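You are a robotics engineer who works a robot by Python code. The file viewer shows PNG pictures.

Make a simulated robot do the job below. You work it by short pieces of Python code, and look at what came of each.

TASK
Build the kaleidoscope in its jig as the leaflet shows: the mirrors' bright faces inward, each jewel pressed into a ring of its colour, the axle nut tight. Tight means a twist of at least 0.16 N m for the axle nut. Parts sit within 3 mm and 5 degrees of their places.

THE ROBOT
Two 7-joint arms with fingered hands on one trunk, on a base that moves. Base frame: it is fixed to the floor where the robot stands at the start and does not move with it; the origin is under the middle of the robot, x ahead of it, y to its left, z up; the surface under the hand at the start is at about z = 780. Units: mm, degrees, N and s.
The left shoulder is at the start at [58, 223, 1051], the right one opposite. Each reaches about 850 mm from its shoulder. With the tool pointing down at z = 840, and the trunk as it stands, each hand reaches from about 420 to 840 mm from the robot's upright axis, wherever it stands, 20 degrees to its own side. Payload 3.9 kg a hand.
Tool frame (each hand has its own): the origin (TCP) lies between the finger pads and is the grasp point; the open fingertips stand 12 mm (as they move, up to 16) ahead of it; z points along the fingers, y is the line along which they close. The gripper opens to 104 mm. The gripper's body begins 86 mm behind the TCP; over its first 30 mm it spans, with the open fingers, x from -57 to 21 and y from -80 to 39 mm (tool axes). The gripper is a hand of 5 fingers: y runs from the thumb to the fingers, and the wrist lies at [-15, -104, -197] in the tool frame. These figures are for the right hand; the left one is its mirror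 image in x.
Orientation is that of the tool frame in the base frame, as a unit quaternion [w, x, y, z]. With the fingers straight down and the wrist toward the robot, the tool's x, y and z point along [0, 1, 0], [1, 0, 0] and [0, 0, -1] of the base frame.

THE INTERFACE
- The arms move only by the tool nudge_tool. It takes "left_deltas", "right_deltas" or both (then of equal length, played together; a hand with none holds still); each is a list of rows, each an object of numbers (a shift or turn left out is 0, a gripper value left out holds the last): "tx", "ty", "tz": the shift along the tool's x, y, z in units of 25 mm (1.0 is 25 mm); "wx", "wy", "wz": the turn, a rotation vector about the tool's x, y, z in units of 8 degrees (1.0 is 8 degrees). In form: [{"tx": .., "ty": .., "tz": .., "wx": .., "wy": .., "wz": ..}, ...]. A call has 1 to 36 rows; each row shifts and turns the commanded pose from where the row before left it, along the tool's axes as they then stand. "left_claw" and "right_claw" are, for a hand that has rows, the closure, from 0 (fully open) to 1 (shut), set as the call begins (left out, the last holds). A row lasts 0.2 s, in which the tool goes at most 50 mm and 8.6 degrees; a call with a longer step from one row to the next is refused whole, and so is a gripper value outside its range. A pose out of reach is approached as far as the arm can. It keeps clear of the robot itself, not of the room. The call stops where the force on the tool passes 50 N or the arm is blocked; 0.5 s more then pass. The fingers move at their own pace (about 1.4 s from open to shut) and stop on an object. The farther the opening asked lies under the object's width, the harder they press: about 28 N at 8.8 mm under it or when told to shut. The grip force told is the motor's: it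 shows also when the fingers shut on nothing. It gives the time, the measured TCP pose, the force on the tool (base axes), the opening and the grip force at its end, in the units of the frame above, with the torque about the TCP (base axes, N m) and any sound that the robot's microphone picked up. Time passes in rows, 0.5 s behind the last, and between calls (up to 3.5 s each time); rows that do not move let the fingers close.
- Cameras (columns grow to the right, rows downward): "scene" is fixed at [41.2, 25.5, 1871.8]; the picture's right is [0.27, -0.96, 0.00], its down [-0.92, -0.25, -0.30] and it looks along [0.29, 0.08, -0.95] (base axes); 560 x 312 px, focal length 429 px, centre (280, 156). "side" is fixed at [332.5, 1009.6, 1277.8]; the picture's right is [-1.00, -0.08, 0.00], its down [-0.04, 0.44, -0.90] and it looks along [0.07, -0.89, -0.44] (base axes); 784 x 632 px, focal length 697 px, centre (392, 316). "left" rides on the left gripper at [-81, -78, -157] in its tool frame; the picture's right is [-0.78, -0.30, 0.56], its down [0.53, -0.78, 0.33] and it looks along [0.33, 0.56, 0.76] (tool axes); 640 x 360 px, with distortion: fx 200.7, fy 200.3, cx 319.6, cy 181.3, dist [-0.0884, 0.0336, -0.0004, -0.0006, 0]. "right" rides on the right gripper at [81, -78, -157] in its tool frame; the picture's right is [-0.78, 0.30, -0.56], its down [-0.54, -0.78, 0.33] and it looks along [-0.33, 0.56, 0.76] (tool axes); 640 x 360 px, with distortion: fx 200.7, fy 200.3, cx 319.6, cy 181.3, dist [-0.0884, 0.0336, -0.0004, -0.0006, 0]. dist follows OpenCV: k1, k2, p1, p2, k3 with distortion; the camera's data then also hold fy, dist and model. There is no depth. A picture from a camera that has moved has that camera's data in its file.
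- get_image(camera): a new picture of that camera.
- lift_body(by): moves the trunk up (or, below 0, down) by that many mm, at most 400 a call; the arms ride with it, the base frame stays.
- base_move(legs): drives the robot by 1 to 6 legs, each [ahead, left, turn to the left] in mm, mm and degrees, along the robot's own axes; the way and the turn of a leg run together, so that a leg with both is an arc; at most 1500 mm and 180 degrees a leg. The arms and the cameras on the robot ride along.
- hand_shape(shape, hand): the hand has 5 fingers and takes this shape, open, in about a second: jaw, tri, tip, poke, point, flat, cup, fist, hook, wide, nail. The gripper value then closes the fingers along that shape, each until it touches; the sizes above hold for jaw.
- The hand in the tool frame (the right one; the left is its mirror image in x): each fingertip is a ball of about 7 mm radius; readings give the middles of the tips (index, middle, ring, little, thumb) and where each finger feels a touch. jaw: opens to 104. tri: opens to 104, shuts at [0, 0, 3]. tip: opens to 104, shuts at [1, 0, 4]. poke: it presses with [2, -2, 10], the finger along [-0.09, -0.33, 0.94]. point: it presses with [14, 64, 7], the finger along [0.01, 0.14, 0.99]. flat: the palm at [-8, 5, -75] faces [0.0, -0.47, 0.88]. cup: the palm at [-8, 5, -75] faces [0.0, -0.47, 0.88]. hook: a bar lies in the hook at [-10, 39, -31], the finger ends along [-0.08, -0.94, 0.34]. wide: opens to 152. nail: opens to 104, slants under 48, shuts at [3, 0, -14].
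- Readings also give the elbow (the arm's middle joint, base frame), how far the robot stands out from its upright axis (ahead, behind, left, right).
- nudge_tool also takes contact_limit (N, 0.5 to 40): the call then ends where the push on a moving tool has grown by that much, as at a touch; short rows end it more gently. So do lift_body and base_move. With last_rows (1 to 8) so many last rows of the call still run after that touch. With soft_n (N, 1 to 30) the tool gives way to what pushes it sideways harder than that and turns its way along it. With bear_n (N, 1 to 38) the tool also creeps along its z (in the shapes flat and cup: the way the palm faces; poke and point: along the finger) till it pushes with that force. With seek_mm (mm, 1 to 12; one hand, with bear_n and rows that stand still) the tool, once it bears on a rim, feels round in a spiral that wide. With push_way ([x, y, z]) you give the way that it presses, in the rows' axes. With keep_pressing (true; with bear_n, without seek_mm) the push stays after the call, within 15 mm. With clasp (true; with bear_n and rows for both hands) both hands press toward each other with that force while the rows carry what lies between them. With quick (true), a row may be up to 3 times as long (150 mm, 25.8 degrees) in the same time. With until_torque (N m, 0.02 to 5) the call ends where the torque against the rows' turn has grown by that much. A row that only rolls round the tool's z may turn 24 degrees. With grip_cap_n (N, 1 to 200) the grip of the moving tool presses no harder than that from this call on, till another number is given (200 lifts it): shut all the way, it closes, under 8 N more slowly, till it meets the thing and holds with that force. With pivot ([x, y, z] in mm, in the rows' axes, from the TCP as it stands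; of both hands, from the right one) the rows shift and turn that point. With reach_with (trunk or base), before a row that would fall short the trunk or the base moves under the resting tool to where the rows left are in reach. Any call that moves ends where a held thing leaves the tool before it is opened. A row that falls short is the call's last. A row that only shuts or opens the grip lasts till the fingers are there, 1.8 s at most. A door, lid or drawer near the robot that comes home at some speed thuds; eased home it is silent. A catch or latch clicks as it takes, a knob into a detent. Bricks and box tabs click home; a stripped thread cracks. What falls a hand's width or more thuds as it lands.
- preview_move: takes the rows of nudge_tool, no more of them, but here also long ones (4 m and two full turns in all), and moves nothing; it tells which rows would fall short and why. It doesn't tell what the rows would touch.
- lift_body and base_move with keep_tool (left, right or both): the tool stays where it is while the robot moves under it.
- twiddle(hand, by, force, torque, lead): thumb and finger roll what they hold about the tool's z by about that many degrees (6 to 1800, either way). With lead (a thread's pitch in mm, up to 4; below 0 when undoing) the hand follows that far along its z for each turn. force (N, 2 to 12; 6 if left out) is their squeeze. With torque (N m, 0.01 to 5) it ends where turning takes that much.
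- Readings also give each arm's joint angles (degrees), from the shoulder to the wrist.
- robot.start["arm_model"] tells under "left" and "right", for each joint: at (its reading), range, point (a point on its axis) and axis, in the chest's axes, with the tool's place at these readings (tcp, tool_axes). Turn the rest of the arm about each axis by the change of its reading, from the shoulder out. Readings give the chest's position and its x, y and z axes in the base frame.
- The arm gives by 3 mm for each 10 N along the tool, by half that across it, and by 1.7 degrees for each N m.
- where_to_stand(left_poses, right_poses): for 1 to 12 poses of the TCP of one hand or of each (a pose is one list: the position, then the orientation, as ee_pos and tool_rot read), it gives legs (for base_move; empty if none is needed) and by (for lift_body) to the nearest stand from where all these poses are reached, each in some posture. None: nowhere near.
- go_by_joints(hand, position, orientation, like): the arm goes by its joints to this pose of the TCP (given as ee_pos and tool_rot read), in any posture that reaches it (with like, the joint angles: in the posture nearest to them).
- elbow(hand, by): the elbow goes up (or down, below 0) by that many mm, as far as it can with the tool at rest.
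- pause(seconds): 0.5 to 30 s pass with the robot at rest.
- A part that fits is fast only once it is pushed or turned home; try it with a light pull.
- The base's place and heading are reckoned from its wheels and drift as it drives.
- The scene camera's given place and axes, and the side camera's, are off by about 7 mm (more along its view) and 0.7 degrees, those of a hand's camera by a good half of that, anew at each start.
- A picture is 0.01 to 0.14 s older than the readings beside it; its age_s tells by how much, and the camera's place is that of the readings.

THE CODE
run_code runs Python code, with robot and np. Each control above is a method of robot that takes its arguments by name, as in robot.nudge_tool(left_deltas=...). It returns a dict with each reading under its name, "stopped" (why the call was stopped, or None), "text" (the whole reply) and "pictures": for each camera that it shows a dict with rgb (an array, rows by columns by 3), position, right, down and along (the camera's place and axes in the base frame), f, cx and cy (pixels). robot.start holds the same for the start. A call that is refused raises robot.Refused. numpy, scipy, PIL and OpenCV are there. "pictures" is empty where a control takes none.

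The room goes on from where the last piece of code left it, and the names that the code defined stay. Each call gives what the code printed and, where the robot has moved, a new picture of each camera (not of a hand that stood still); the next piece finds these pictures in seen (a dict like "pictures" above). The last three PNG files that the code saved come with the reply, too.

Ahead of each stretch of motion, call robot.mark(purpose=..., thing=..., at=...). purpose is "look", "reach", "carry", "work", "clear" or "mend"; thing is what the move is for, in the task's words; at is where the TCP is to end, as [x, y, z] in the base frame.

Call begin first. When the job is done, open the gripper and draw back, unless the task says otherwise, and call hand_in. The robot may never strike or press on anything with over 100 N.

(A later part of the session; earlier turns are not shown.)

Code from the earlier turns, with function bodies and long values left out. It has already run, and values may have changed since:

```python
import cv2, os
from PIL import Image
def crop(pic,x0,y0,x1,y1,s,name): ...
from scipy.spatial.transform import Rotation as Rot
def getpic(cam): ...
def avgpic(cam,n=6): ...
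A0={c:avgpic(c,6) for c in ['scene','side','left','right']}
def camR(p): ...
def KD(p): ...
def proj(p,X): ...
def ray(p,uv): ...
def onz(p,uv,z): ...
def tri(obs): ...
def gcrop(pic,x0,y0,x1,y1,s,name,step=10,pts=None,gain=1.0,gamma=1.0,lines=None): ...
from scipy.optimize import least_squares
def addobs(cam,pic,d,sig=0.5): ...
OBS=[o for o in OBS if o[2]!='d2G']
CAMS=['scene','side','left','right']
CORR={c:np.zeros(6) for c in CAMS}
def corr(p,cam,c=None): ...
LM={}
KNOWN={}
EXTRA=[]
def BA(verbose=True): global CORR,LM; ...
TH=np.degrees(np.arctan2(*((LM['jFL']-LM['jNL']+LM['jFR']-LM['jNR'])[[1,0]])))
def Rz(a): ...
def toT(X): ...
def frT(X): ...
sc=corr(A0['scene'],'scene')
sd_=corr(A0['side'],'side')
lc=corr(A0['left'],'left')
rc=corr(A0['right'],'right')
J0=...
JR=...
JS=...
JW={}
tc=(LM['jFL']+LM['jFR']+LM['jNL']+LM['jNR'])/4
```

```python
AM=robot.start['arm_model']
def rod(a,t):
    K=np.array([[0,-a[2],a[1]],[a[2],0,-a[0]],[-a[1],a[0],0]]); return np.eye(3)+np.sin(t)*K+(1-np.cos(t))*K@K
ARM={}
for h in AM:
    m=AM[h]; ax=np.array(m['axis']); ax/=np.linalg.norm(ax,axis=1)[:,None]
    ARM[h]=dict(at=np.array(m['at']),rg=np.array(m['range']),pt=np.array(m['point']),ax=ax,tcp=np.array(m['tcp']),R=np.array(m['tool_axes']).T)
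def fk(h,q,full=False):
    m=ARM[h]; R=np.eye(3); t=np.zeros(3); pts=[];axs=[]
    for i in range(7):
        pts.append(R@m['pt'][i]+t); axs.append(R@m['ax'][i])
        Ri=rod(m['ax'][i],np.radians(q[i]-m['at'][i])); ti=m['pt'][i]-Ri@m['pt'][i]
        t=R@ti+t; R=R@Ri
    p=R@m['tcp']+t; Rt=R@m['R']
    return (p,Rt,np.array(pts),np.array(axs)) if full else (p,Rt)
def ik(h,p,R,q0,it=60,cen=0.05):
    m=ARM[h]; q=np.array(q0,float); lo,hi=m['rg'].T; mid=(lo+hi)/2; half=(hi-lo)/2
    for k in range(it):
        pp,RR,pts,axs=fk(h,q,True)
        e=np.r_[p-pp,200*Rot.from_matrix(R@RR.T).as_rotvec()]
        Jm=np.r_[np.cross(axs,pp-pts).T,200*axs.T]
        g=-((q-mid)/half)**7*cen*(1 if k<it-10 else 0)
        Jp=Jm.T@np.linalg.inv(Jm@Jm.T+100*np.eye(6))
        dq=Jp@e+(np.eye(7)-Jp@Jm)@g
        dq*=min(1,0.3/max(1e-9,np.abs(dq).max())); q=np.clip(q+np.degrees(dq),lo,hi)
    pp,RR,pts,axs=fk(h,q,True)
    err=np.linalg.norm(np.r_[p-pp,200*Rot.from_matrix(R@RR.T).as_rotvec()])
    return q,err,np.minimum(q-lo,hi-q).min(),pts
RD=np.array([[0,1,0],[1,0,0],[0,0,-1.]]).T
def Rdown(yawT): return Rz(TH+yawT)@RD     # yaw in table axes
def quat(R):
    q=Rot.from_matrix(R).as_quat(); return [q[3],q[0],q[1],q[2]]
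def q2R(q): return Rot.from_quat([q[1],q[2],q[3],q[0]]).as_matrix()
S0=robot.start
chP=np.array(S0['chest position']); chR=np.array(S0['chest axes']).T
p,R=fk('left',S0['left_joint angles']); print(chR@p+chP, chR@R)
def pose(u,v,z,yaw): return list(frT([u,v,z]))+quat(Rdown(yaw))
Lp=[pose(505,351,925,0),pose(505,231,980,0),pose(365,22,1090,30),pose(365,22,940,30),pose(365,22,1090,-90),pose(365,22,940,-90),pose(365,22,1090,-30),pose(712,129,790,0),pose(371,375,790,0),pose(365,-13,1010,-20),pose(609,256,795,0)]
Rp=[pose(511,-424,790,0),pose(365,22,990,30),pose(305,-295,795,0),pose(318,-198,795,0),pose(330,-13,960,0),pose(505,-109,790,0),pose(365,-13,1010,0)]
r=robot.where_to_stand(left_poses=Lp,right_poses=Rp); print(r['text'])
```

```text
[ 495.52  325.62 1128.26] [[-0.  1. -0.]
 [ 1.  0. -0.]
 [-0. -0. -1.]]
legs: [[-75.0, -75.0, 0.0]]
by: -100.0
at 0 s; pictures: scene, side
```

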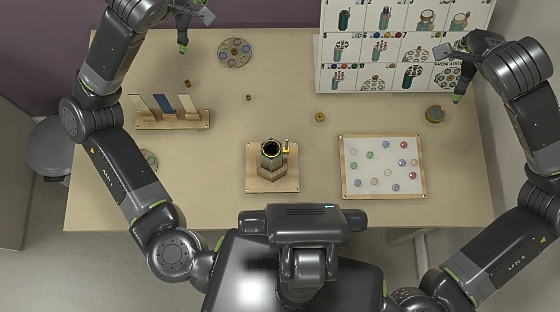

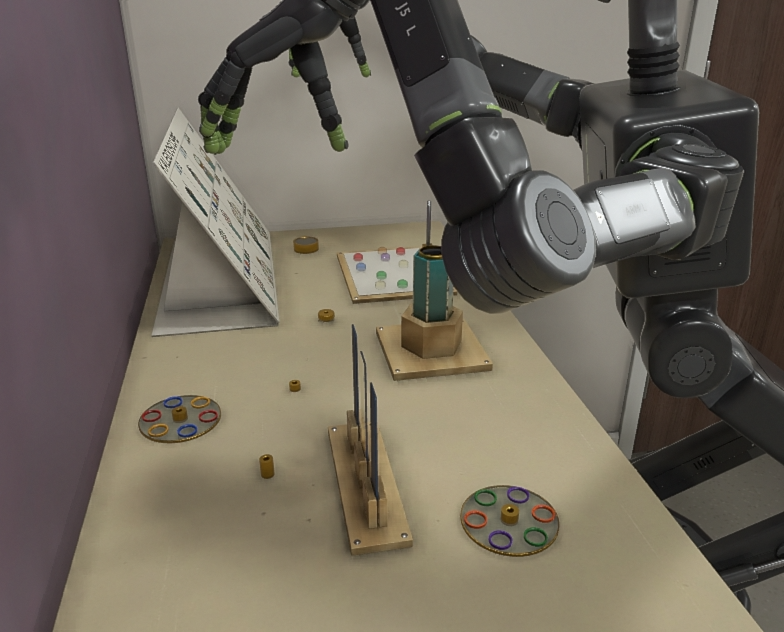

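```python
def swivel_set(h,p,R,n=36):
    # analytic-ish: sample seeds & keep distinct solutions on the current branch
    out=[]
    q0=np.array(S0[h+'_joint angles'])
    q,err,mg,pts=ik(h,p,R,q0,it=70,cen=0.15)
    return q,err,mg,pts
def evalstand(du,dv,turn,dz,plist,show=False):
    Rb=Rz(turn); cP=frT([du,dv,0])+Rb@chP+[0,0,dz]; cR=Rb@chR; res=[]
    for h,name,u,v,z,yaw in plist:
        p=cR.T@(frT([u,v,z])-cP); R=cR.T@Rdown(yaw)
        q,err,mg,pts=swivel_set(h,p,R)
        res.append(mg if err<2 else -err)
        if show: print(h,name,np.round(q),'err %.1f mg %.0f'%(err,mg),'elbow',np.round(toT(cR@pts[3]+cP)))
    return np.round(res)
PL=[('left','m1',505,351,925,0),('left','m3up',505,231,1090,0),('left','B hi',365,22,1090,30),('left','B lo',365,22,940,30),('left','A hi',365,22,1090,-90),('left','A lo',365,22,940,-90),('left','C hi',365,22,1090,-30),('left','d1',712,129,790,-10),('left','d2',371,375,790,0),('left','ax',365,-13,1010,-30),('left','lsp',609,256,795,0),
('right','cap',511,-424,790,0),('right','captube',365,22,990,30),('right','j',305,-295,795,20),('right','j',318,-198,795,20),('right','ring',330,-13,960,20),('right','nut',505,-109,790,20),('right','ax',365,-13,1010,20)]
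for du in [0,-60,-120]:
  for dz in [-60,0,80,160]:
    print(du,dz,evalstand(du,0,TH,dz,PL))
print(evalstand(-80,0,TH,80,PL,True))
```

```text
0 -60 [ 28.  20.   9.  21.  25.  28.  26.  44.   7.  25.  37.  20.  23. -68. -99.  12.  26.  23.]
0 0 [ 30.  23.  14.  20.  30.  23.  25.  43.   8.  18.  42.  24.  17. -54. -93.   6.  27.  15.]
0 80 [ 29.  26.  20.  17.  28.  21.  14.  41.  14.  12.  50.  30.  12.   1. -27.   1.  22.   9.]
0 160 [ 31.  24.  19.  17.  23.  23.   8.  36.  23.   9.  60.  31.  11.  -3. -19.   2.  12.   7.]
-60 -60 [30. 23. 12. 22. 24. 33. 27. 30. 17. 32. 40. 17. 33.  2. -9. 20. 40. 31.]
-60 0 [35. 25. 16. 24. 28. 36. 30. 27. 18. 28. 45. 19. 27.  4.  0. 15. 39. 25.]
-60 80 [42. 28. 21. 23. 33. 34. 24.  5. 23. 22. 54. 24. 22. 10.  6. 11. 29. 19.]
-60 160 [ 44.  31.  24.  19.  35.  35.  18. -36.  32.  20.  55.  30.  21.   8.   1.  12.  21.  17.]
-120 -60 [ 32.  24.  14.  22.  22.  31.  28. -48.  28.  32.  45.  11.  36.  13.  11.  30.  33.  33.]
-120 0 [ 36.  27.  18.  24.  26.  34.  31. -55.  29.  34.  50.  13.  38.  14.  12.  25.  37.  35.]
-120 80 [ 43.  30.  22.  23.  31.  38.  33. -77.  34.  33.  49.  15.  33.  20.  17.  22.  39.  30.]
-120 160 [ 52.  33.  24.  20.  35.  42.  30. -85.  43.  31.  36.  15.  33.  18.   9.  22.  33.  28.]
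left m1 [ 69.  60. -50.  98.  58. -72.  31.] err 0.0 mg 43 elbow [ 138.  499. 1052.]
left m3up [109.  48. -75.  96.  71. -86.  47.] err 0.0 mg 29 elbow [ 209.  452. 1175.]
left B hi [ 141.   13. -104.  107.   96.  -94.  117.] err 0.0 mg 21 elbow [ 223.  277. 1343.]
left B lo [ 122.   11. -110.  114.   76.  -92.  132.] err 0.0 mg 23 elbow [ 282.  264. 1248.]
left A hi [100.  30. -62.  99. 107. -83. -17.] err 0.0 mg 32 elbow [ 272.  370. 1144.]
left A lo [ 78.  32. -61. 106.  90. -76. -22.] err 0.0 mg 38 elbow [ 250.  381. 1035.]
left C hi [116.  32. -78. 116.  81. -82.  57.] err 0.0 mg 28 elbow [ 254.  380. 1216.]
left d1 [ 84.   3. -80.  19.  71. -41.   9.] err 28.9 mg 17 elbow [ 295.  223. 1044.]
left d2 [ 37.  81. -51. 117.  43. -47.  51.] err 0.0 mg 27 elbow [  21.  544. 1076.]
left ax [105.  27. -81. 119.  67. -81.  63.] err 0.0 mg 25 elbow [ 279.  352. 1162.]
left lsp [ 67.  33. -56.  68.  42. -60.  30.] err 0.0 mg 55 elbow [225. 387. 989.]
right cap [  82.   65.  -91.   82. -113.   38. -150.] err 0.0 mg 22 elbow [ 128. -511. 1083.]
right captube [ 109.   26.  -89.  118. -114.   74. -112.] err 0.0 mg 26 elbow [ 278. -346. 1183.]
right j [  47.   85.  -67.  131. -140.   41. -135.] err 0.0 mg 13 elbow [  13. -548. 1098.]
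right j [  54.   66.  -72.  134. -149.   61. -125.] err 0.0 mg 10 elbow [  88. -515. 1028.]
right ring [ 110.   29.  -95.  130. -119.   80.  -95.] err 0.0 mg 14 elbow [ 271. -363. 1184.]
right nut [  87.   36.  -98.   94. -132.   50. -126.] err 0.0 mg 32 elbow [ 247. -400. 1067.]
right ax [ 115.   29.  -90.  122. -111.   79. -104.] err 0.0 mg 22 elbow [ 264. -366. 1207.]
[ 43.  29.  21.  23.  32.  38.  28. -29.  27.  25.  55.  22.  26.  13.  10.  14.  32.  22.]
at 0 s; pictures: none, as the robot has not moved
```

```python
print('baseboard',toT(onz(sc,[(415,236),(420,278),(424,236),(430,278)],0)))
print('left thing',toT(onz(sc,[(35,118),(22,250)],0)))
d1=ray(sd_,(140,110))[0]; d2=ray(rc,(450,65))[0]
Amat=np.c_[d1[:2],-d2[:2]]; t=np.linalg.solve(Amat,(rc['position']-sd_['position'])[:2]); print('corner',toT(sd_['position']+t[0]*d1))
PL=[('left','m1',505,351,925,0),('left','m3up',505,231,1090,0),('left','B hi',365,22,1090,30),('left','B lo',365,22,940,30),('left','A hi',365,22,1090,-90),('left','A lo',365,22,940,-90),('left','C hi',365,22,1090,-30),('left','d1',712,129,790,-20),('left','d2',371,375,790,0),('left','ax',365,-13,1010,-45),('left','lsp',609,256,795,-20),
('right','cap',511,-424,790,-10),('right','captube',365,22,990,30),('right','j',305,-295,795,0),('right','j',318,-198,795,0),('right','ring',330,-13,960,20),('right','nut',505,-109,790,0),('right','ax',365,-13,1010,20)]
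for du,dv,turn,dz in [(-80,80,0,60),(-110,80,0,60),(-130,80,0,60),(-100,100,8,60),(-80,100,15,40),(-110,100,0,0),(-110,120,0,100)]:
    print(du,dv,turn,dz,evalstand(du,dv,turn,dz,PL))
print(evalstand(-110,100,0,60,PL,True))
```

```text
baseboard [[ 276.71 -587.26    0.  ]
 [ 101.91 -589.36    0.  ]
 [ 276.27 -626.25    0.  ]
 [ 101.41 -631.43    0.  ]]
left thing [[ 844.79 1139.61    0.  ]
 [ 236.45 1096.2     0.  ]]
corner [ 807.21 -575.81 1032.11]
-80 80 0 60 [30. 22. 17. 22. 33. 30. 26. 39. 10. 24. 57. 10. 33. 23. 19. 21. 35. 30.]
-110 80 0 60 [36. 23. 17. 21. 32. 36. 30.  5. 15. 29. 57.  2. 37. 29. 23. 27. 39. 37.]
-130 80 0 60 [ 40.  24.  17.  21.  32.  39.  30. -28.  19.  33.  58. -22.  34.  32.  24.  31.  36.  41.]
-100 100 8 60 [ 36.  27.  19.  23.  33.  40.  32. -33.  16.  36.  56.   6.  29.  23.  17.  17.  34.  27.]
-80 100 15 40 [ 34.  28.  18.  17.  33.  40.  33. -38.  16.  35.  50.  13.  20.  15.   7.   8.  30.  18.]
-110 100 0 0 [32. 22. 14. 21. 29. 37. 28. 17. 10. 33. 50. -7. 31. 27. 22. 29. 43. 39.]
-110 120 0 100 [ 35.  25.  19.  21.  35.  40.  31. -25.  17.  33.  61. -78.  34.  32.  20.  25.  39.  33.]
left m1 [ 67.  73. -49. 109.  57. -77.  48.] err 0.0 mg 35 elbow [ 185.  570. 1061.]
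left m3up [119.  54. -84. 100.  73. -91.  58.] err 0.0 mg 24 elbow [ 261.  493. 1181.]
left B hi [ 144.   12. -110.   97.  101.  -98.  120.] err 0.0 mg 17 elbow [ 247.  282. 1332.]
left B lo [ 126.   11. -113.  106.   84.  -93.  136.] err 0.0 mg 22 elbow [ 302.  263. 1246.]
left A hi [103.  33. -62.  97. 102. -82.  -7.] err 0.0 mg 33 elbow [ 322.  384. 1138.]
left A lo [ 80.  36. -59. 106.  86. -76. -10.] err 0.0 mg 38 elbow [ 307.  399. 1027.]
left C hi [123.  33. -84. 111.  82. -85.  66.] err 0.0 mg 30 elbow [ 301.  383. 1227.]
left d1 [ 87.   5. -56.   3.  63. -42. -11.] err 5.3 mg 1 elbow [ 321.  226. 1052.]
left d2 [ 39.  92. -59. 130.  32. -52.  79.] err 0.0 mg 14 elbow [ 104.  613. 1112.]
left ax [103.  30. -76. 112.  70. -81.  53.] err 0.0 mg 32 elbow [ 327.  365. 1135.]
left lsp [ 63.  46. -51.  75.  53. -58.  18.] err 0.0 mg 57 elbow [258. 464. 980.]
right cap [  88.   32.  -92.   39.  -92.   41. -172.] err 19.2 mg 0 elbow [ 116. -358. 1052.]
right captube [ 109.   23.  -87.  106. -104.   66. -137.] err 0.0 mg 35 elbow [ 153. -316. 1161.]
right j [  74.   67.  -82.  113. -130.   50. -138.] err 0.0 mg 31 elbow [ -62. -449. 1050.]
right j [  76.   54.  -85.  119. -140.   62. -121.] err 0.0 mg 24 elbow [   2. -427. 1030.]
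right ring [ 106.   29.  -88.  118. -113.   71. -122.] err 0.0 mg 26 elbow [ 132. -347. 1143.]
right nut [  93.   19. -102.   74. -124.   49. -124.] err 0.0 mg 40 elbow [ 166. -298. 1068.]
right ax [ 111.   26.  -85.  108. -105.   71. -129.] err 0.0 mg 36 elbow [ 138. -332. 1172.]
[ 35.  24.  17.  22.  33.  38.  30.  -5.  14.  32.  57. -19.  35.  31.  24.  26.  40.  36.]
at 0 s; pictures: none, as the robot has not moved
```

```python
ST={}
LOG=[]
def upd(r,show=True,hands=('left','right')):
    global last
    last=r
    for k,v in r.items():
        if k not in('pictures','text'): ST[k]=v
    LOG.append({k:v for k,v in r.items() if k!='pictures'})
    if show: brief(r,hands)
    return r
def cur(h): return np.array(ST[h+'_ee_pos'],float),q2R(ST[h+'_tool_rot'])
def yawtilt(R):
    Rt=Rz(-TH)@R; return np.degrees(np.arctan2(Rt[1,1],Rt[0,1])),Rt[:2,2]*57.3
def brief(r,hands=('left','right')):
    print('t',r.get('t'),'stopped:',r.get('stopped'))
    for h in hands:
        p,R=cur(h); y,tl=yawtilt(R)
        print(' ',h,'T',toT(p),'yaw %.1f'%y,'tilt',tl,'F',toT(ST[h+'_wrist_force']),'M',ST[h+'_moment'],'open',ST[h+'_opening'],'grip',ST[h+'_gripper_force'])
        print('     q',ST[h+'_joint angles'],'elbowT',np.round(toT(ST[h+'_elbow'])))
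    known=('t:','left_ee','left_tool','left_wrist','left_moment','left_opening','left_gripper_force','left_shape','left_fingertips','left_joint','left_elbow','right_ee','right_tool','right_wrist','right_moment','right_opening','right_gripper_force','right_shape','right_fingertips','right_joint','right_elbow','trunk travel','robot x','stands out','chest')
    for l in r['text'].split('\n'):
        if not l.startswith(known): print('  >',l)
upd(S0,False)
robot.mark(purpose='reach',thing='mirror',at=list(frT([505,231,1000])))
r=upd(robot.base_move(legs=[[-100,45,0]]))
r=upd(robot.lift_body(by=50))
print(r['text'])
```

```text
t 1.8 stopped: None
  left T [ 483.65  250.6  1125.8 ] yaw -15.5 tilt [-0.26 -0.01] F [ 0.37  0.21 -0.3 ] M [0.01, -0.01, 0.0] open 103.5 grip 0.1
     q [103.4, 51.5, -38.5, 97.0, 71.3, -115.3, 32.2] elbowT [ 302.  453. 1082.]
  right T [ 371.72 -277.05 1124.3 ] yaw -15.4 tilt [-0.11  0.2 ] F [ 0.31 -0.4  -0.1 ] M [0.0, -0.01, 0.02] open 103.8 grip 0.0
     q [111.0, 39.3, -52.9, 94.8, -109.1, 110.7, -134.4] elbowT [ 107. -417. 1117.]
t 3.1 stopped: None
  left T [ 481.94  251.18 1175.9 ] yaw -15.3 tilt [-0.3  -0.17] F [ 0.27  0.96 -0.4 ] M [-0.04, -0.02, -0.02] open 103.5 grip 0.1
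     q [96.0, 48.6, -35.7, 94.4, 66.6, -115.0, 29.4] elbowT [ 292.  442. 1128.]
  right T [ 370.07 -277.01 1171.9 ] yaw -15.5 tilt [-0.3  -0.17] F [-0.3  -0.33 -1.2 ] M [0.02, -0.01, 0.01] open 103.8 grip 0.1
     q [110.9, 40.8, -62.1, 91.8, -106.2, 103.6, -134.9] elbowT [  79. -414. 1186.]
t: 3.1
left_ee_pos: [397.6, 370.5, 1175.9]
left_tool_rot: [0.0, 0.706, 0.708, -0.003]
left_wrist_force: [0.0, 1.0, -0.4]
left_moment: [-0.04, -0.02, -0.02]
left_opening: 103.5
left_gripper_force: 0.1
left_shape: jaw
left_fingertips: [[-5.9, 57.8, 3.2], [10.9, 58.4, 4.0], [28.4, 60.0, -0.4], [43.5, 57.3, -19.7], [0.0, -58.9, 2.3]]
left_joint angles: [96.0, 48.6, -35.7, 94.4, 66.6, -115.0, 29.4]
left_elbow: [163.3, 504.0, 1127.5]
right_ee_pos: [430.5, -168.4, 1171.9]
right_tool_rot: [0.0, 0.707, 0.707, -0.003]
right_wrist_force: [-0.2, -0.4, -1.2]
right_moment: [0.02, -0.01, 0.01]
right_opening: 103.8
right_gripper_force: 0.1
right_shape: jaw
right_fingertips: [[5.8, 57.8, 4.0], [-11.1, 58.5, 4.3], [-28.4, 59.4, -0.5], [-42.7, 57.3, -19.3], [-0.8, -58.5, 2.3]]
right_joint angles: [110.9, 40.8, -62.1, 91.8, -106.2, 103.6, -134.9]
right_elbow: [186.7, -377.8, 1186.5]
trunk travel left (down, up): [-225.0, 166.0]
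robot x, y, heading: [-97.5, 43.9, -0.1]
stands out: [606.0, 403.0, 541.0, 502.0]
chest position: [-98.7, 44.3, 1111.1]
chest axes: [[0.9952, 0.0, -0.0979], [0.0, 1.0, -0.0005], [0.0979, 0.0005, 0.9952]]
at 3 s; pictures: scene, right, left, side
```

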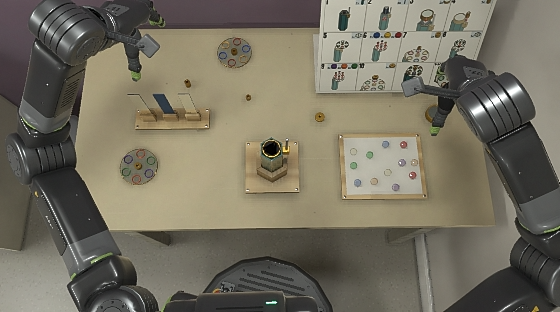

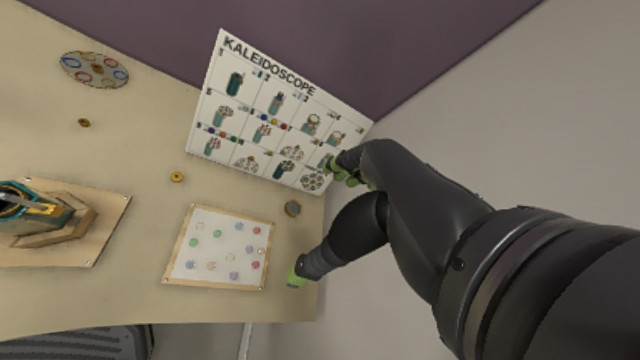

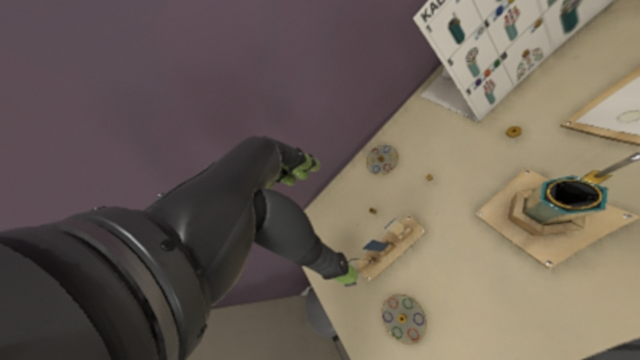

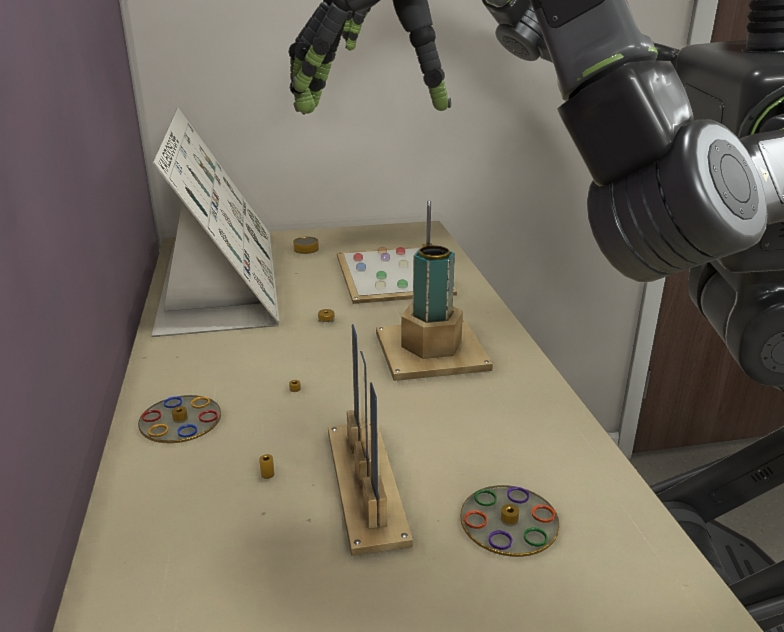

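```python
A1={c:avgpic(c,5) for c in ['scene','side','left','right']}
def showlm(pic,cam,box,s,name,**k):
    p=corr(pic,cam); pts=[proj(p,X)[0] for X in LM.values()]
    gcrop(pic,*box,s,name,pts=pts,**k)
gcrop(A1['left'],520,140,640,240,13,'a.png',gamma=0.5)
showlm(A1['left'],'left',(340,100,640,360),5,'b.png')
showlm(A1['right'],'right',(0,40,310,310),5,'c.png')
```

```text
at 3 s; pictures: a.png, b.png, c.png
```

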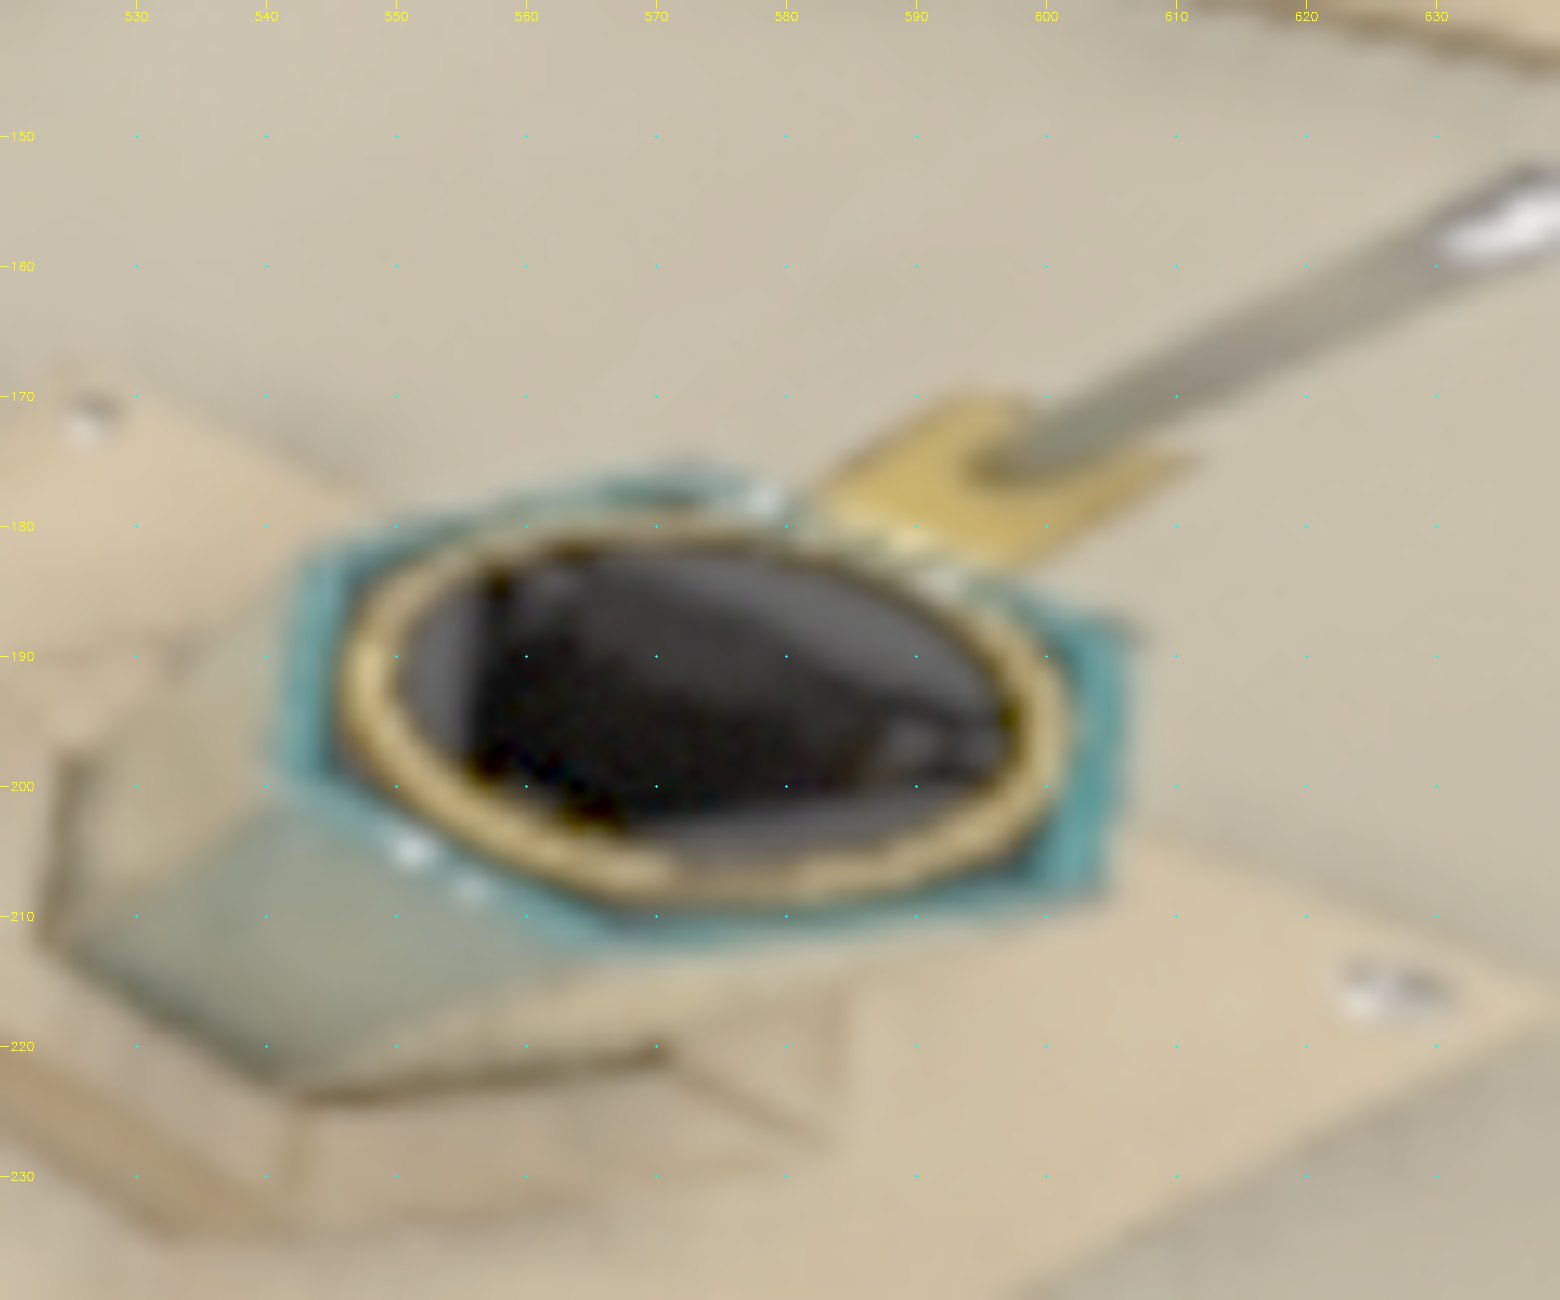

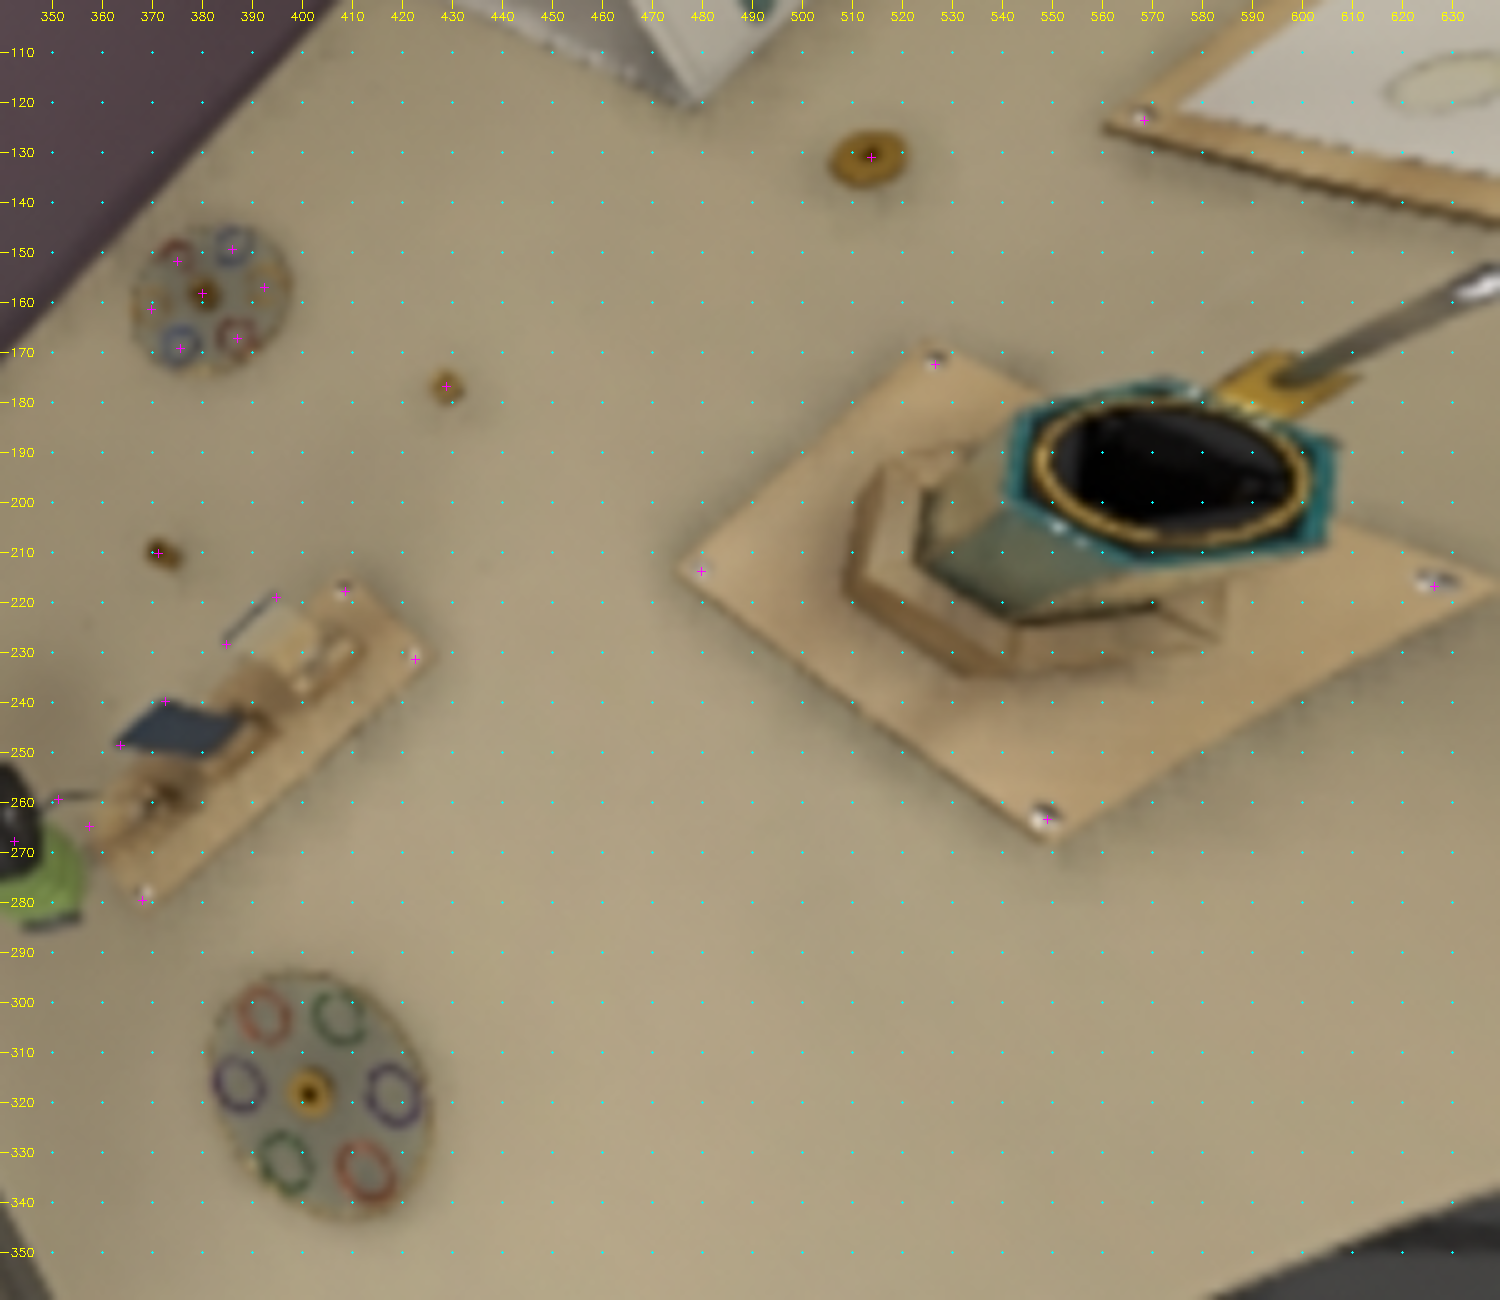

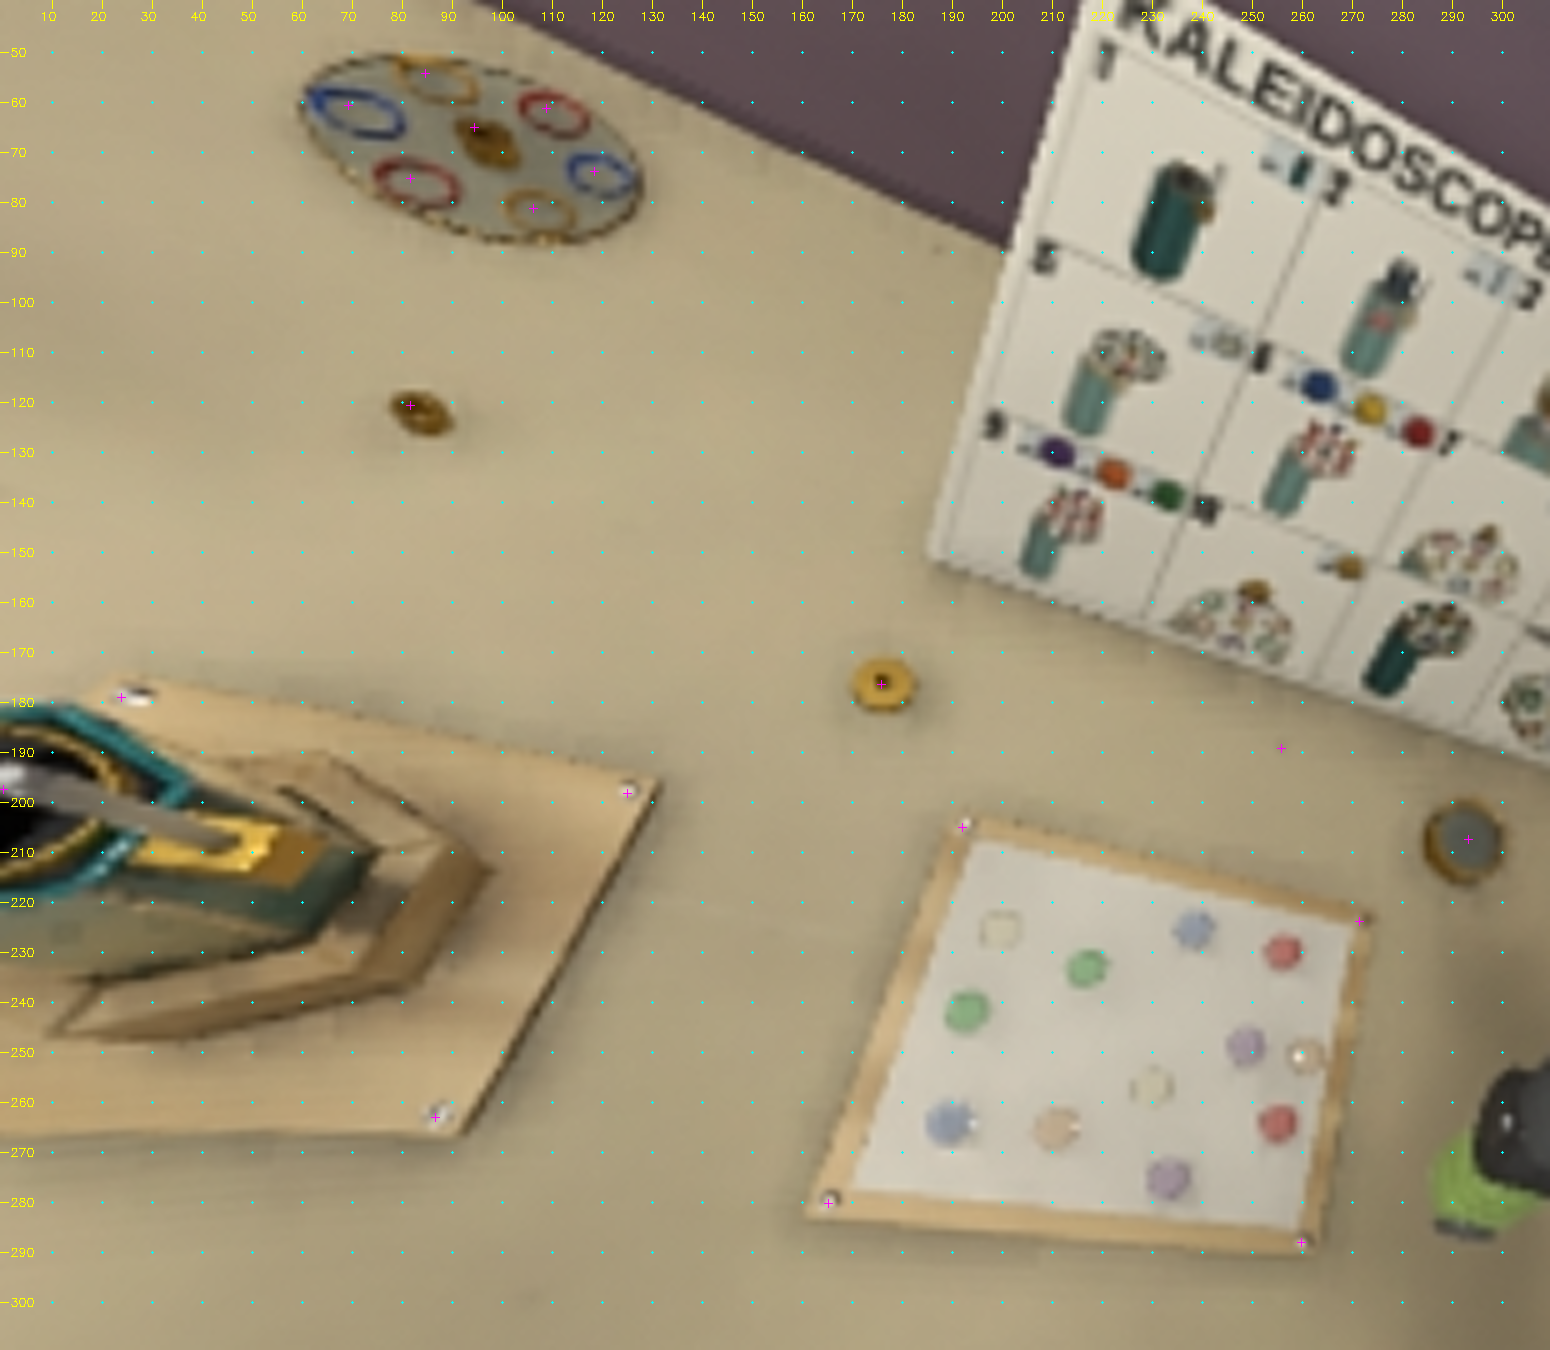

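```python
for c in A0: A0[c]['ep']=0
for c in ('scene','side'): A1[c]['ep']=0
addobs('left',A1['left'],dict(jFL=(480.2,213),jFR=(526.6,171.6),jNL=(548.8,262.5),jNR=(626.5,215.8),tFL=(568.2,122.6),nut=(513.8,130.3),ssp=(428.7,176.5),lsp=(371,209.8),hub1=(380.2,157.8),
  d1RF=(375.2,151),d1BR=(386.1,148.7),d1RN=(386.8,166.8),d1BL=(375.8,168.7),rFR=(408.6,217.4),rNR=(422.8,230.8),rNL=(368.3,278.3),m3R=(394.5,218.5),m3L=(384.5,227.5),m2R=(372.8,239.6),m2L=(363,247.6),
  hub2=(401.4,318.3),d2OF=(392.6,302.8),d2GR=(407.3,303.3),d2PR=(418.2,318.5),d2ON=(412.6,333.8),d2GL=(396.8,332.3),d2PL=(387.5,316.3),axb=(597,175.5)),0.5)
addobs('right',A1['right'],dict(jFL=(26.5,178.9),jFR=(125.2,197.6),jNR=(87.2,262.4),tFL=(192.4,204.4),tFR=(271.6,223.3),tNL=(165.6,279.4),tNR=(260,287.6),nut=(176,175.7),ssp=(82.3,121),cap=(293.2,207.1),
  hub1=(95,65.8),d1RF=(110.3,62.5),d1BR=(119.6,74.6),d1YN=(107.6,81.8),d1RN=(83,76.2),d1BL=(71,62.2),axb=(44.5,208)),0.6)
addobs('side',A0['side'],dict(hub2=(509.7,509.5),d2GR=(485,497.3),d2PR=(517.6,494.4),d2ON=(543,513),d2GL=(535,536.4),d2PL=(499.8,539.5),d2OF=(475,518.8),axb=(427.6,245.3)),0.4)
addobs('scene',A0['scene'],dict(d2PR=(150.5,160.2),axb=(286,148.7)),0.35); OBS=[o for o in OBS if not(o[0]=='scene' and o[2]=='d2PR')]
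addobs('scene',A0['scene'],dict(d2GR=(150.5,160.2)),0.35)
ODO=np.zeros(3); PP={}
def corr(p,cam,c=None,odo=None,pp=None):
    c=CORR[cam] if c is None else c; odo=ODO if odo is None else odo
    if pp is None: pp=PP.get(id(p),np.zeros(6))
    R=camR(p); q=dict(p); R2=R@Rot.from_rotvec(np.radians(c[3:]+pp[3:])).as_matrix(); pos=np.array(p['position'])+R@(c[:3]+pp[:3])
    if cam in('scene','side') or p.get('ep',1)==0:
        Ro=Rz(odo[2]); pos=Ro@pos+[odo[0],odo[1],0]; R2=Ro@R2
    q['position']=pos; q['right'],q['down'],q['along']=R2.T
    return q
PLANES=[['jFL','jFR','jNL','jNR'],['rFL','rFR','rNL','rNR'],['tFL','tFR','tNL','tNR'],['d1RF','d1BR','d1YN','d1RN','d1BL','d1YF'],['m1L','m1R','m2L','m2R','m3L','m3R'],['d2OF','d2GR','d2PR','d2ON','d2GL','d2PL']]
PPS=np.array([.3,.3,.3,.08,.08,.08])
def BA(verbose=True,only=None):
    global CORR,LM,ODO,PP
    names=sorted({o[2] for o in OBS}); cnt={n:sum(o[2]==n for o in OBS) for n in names}
    X0=[]
    for n in names:
        ob=[(corr(o[1],o[0]),o[3]) for o in OBS if o[2]==n]
        if n in LM: X0.append(LM[n])
        elif n in KNOWN: X0.append(np.array(KNOWN[n][0],float))
        elif len(ob)>1: X0.append(tri(ob)[0])
        else: X0.append(onz(ob[0][0],ob[0][1],790)[0])
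    idx={n:i for i,n in enumerate(names)}
    groups={}
    for o in OBS: groups.setdefault((o[0],id(o[1])),[]).append(o)
    hp=[k for k in groups if k[0] in('left','right')]; nh=len(hp); o0=27+6*nh
    G={k:(g[0][1],[idx[o[2]] for o in g],np.array([o[3] for o in g]),np.array([o[4] for o in g])[:,None]) for k,g in groups.items()}
    def res(x,parts=False):
        C={c:x[6*i:6*i+6] for i,c in enumerate(CAMS)}; odo=x[24:27]; X=x[o0:].reshape(-1,3); r=[];det=[]
        for k,(pic,ii,uv0,sg) in G.items():
            pp=x[27+6*hp.index(k):33+6*hp.index(k)] if k in hp else np.zeros(6)
            e=proj(corr(pic,k[0],C[k[0]],odo,pp),X[ii])-uv0; r.append((e/sg).ravel())
            if parts: det+=[(k[0],names[i],ee) for i,ee in zip(ii,e)]
        for c in CAMS:
            s=np.array([4,4,6,.45,.45,.45]) if c in('scene','side') else np.array([2.3,2.3,3,.25,.25,.25]); r.append(C[c]/s)
        r.append(odo/np.array([3,3,.3])); r.append((x[27:o0].reshape(-1,6)/PPS).ravel())
        for n,(v,s) in KNOWN.items():
            if n in idx: r.append((X[idx[n]]-v)/np.array(s))
        for n in names:
            if cnt[n]==1 and n not in KNOWN: r.append([(X[idx[n]][2]-790)/30])
        g=lambda n:X[idx[n]]
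        for grp in PLANES:
            z=np.array([g(n)[2] for n in grp]); r.append((z-z.mean())/0.2)
        for f in EXTRA: r.append(np.atleast_1d(f(g)))
        return det if parts else np.concatenate([np.ravel(a) for a in r])
    x0=np.r_[np.concatenate([CORR[c] for c in CAMS]),ODO,np.concatenate([PP.get(k[1],np.zeros(6)) for k in hp]),np.ravel(X0)]
    s=least_squares(res,x0,loss='soft_l1',f_scale=2,max_nfev=15)
    CORR={c:s.x[6*i:6*i+6] for i,c in enumerate(CAMS)}; ODO=s.x[24:27]; PP={k[1]:s.x[27+6*i:33+6*i] for i,k in enumerate(hp)}
    LM={n:s.x[o0:].reshape(-1,3)[idx[n]] for n in names}
    if verbose:
        cov=np.linalg.inv(s.jac.T@s.jac); sd=np.sqrt(np.diag(cov))
        for i,c in enumerate(CAMS): print(c,CORR[c],sd[6*i:6*i+6])
        print('odo',ODO)
        for n in (only or names): print(n,toT(LM[n]),sd[o0+3*idx[n]:o0+3+3*idx[n]])
        print('cost',s.cost,[(c,n,np.round(e,1)) for c,n,e in res(s.x,True) if np.abs(e).max()>1.0])
EXTRA=[lambda g:(g('axle')-g('axb'))[:2]/0.3]
BA(only=['axle','axb','m1L','m1R','m2L','m2R','m3L','m3R','jFL','jFR','jNL','jNR','hub1','hub2','cap','speck','nut','lsp','ssp'])
def rect(pic,cam,cu,cv,z,half,s,name=None,gamma=1.0,gain=1.0,grid=5,circles=(),lines=(),pts=(),corrected=False):
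    p=pic if corrected else corr(pic,cam); n=int(2*half*s)
    jj,ii=np.meshgrid(np.arange(n),np.arange(n)); U=cu+half-(ii+.5)/s; V=cv+half-(jj+.5)/s
    uv=proj(p,frT(np.c_[U.ravel(),V.ravel(),np.full(U.size,z)])).astype(np.float32)
    src=pic.get('f32',pic['rgb']).astype(np.float32)
    c=cv2.remap(src,uv[:,0].reshape(n,n),uv[:,1].reshape(n,n),cv2.INTER_CUBIC)
    c=np.ascontiguousarray(np.clip((np.clip(c,0,255)/255)**gamma*255*gain,0,255).astype(np.uint8))
    f=lambda u,v:(int(round((cv+half-v)*s-.5)),int(round((cu+half-u)*s-.5)))
    if grid:
        us=np.arange(np.ceil((cu-half)/grid)*grid,cu+half,grid); vs=np.arange(np.ceil((cv-half)/grid)*grid,cv+half,grid)
        for u in us:
            cv2.putText(c,'%g'%u,(2,f(u,0)[1]+4),0,0.4,(255,255,0),1)
            for v in vs: cv2.circle(c,f(u,v),1,(0,255,255),-1)
        for v in vs: cv2.putText(c,'%g'%v,(f(0,v)[0]-10,12),0,0.4,(255,255,0),1)
    for (u,v,r_) in circles: cv2.circle(c,f(u,v),int(round(r_*s)),(255,0,255),1,cv2.LINE_AA)
    for L in lines: cv2.polylines(c,[np.array([f(*q[:2]) for q in L],np.int32)],False,(255,0,255),1,cv2.LINE_AA)
    for q in pts: cv2.drawMarker(c,f(*q[:2]),(255,0,255),cv2.MARKER_CROSS,11,1)
    if name: Image.fromarray(c).save(name)
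    return c
def save(name,*ims):
    H=max(i.shape[0] for i in ims); Image.fromarray(np.hstack([np.pad(i,((0,H-i.shape[0]),(0,4),(0,0))) for i in ims])).save(name)
TC=toT((LM['jFL']+LM['jFR']+LM['jNL']+LM['jNR'])/4); print(TC)
save('a.png',rect(A1['left'],'left',TC[0],TC[1]-8,935,36,11,gamma=.5),rect(A1['scene'],'scene',TC[0],TC[1]-8,935,36,11,gamma=.5))
save('b.png',rect(A1['side'],'side',TC[0],TC[1]-8,935,36,11,gamma=.5),gcrop(A1['side'],405,230,465,280,13,None,gamma=.5))
```

```text
scene [ 1.88 -0.88  5.79  0.04  0.56  0.48] [2.8  2.6  3.5  0.15 0.14 0.15]
side [-2.2   0.38  1.09 -0.16  0.27  0.02] [2.7  2.85 3.95 0.12 0.15 0.14]
left [-0.67  2.13  1.86 -0.27 -0.17  0.05] [1.79 1.86 2.03 0.16 0.17 0.15]
right [ 2.17  0.63 -2.41  0.4  -0.09  0.01] [2.16 1.85 2.21 0.19 0.18 0.15]
odo [ 1.31  0.37 -0.03]
axle [368.09 -11.95 994.36] [2.17 2.01 2.52]
axb [368.11 -11.93 930.25] [2.17 2.   2.67]
m1L [507.23 365.02 935.3 ] [2.31 2.41 2.54]
m1R [507.61 338.9  935.21] [2.3  2.36 2.55]
m2L [507.29 304.44 935.36] [2.28 2.27 2.55]
m2R [507.61 278.82 935.24] [2.28 2.23 2.55]
m3L [507.74 245.42 935.26] [2.28 2.18 2.55]
m3R [507.8  218.99 935.29] [2.28 2.15 2.55]
jFL [430.66  85.27 790.6 ] [2.4  2.13 3.12]
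jFR [430.78 -39.51 790.68] [2.5  2.23 3.12]
jNL [304.78  85.54 790.67] [2.3  2.15 3.13]
jNR [305.21 -39.62 790.67] [2.39 2.27 3.13]
hub1 [713.69 129.8  791.77] [2.99 2.42 3.15]
hub2 [373.33 374.57 791.01] [2.36 2.55 3.2 ]
cap [ 513.26 -422.9   798.56] [3.35 3.4  3.57]
speck [ 541.23 -304.16  780.48] [3.17 2.95 3.48]
nut [ 506.96 -107.57  792.81] [2.71 2.35 3.2 ]
lsp [611.12 256.29 800.72] [2.65 2.43 3.07]
ssp [569.94  87.57 788.88] [2.65 2.23 3.14]
cost 26.508849828290543 []
[367.86  22.92 790.65]
at 3 s; pictures: a.png, b.png
```

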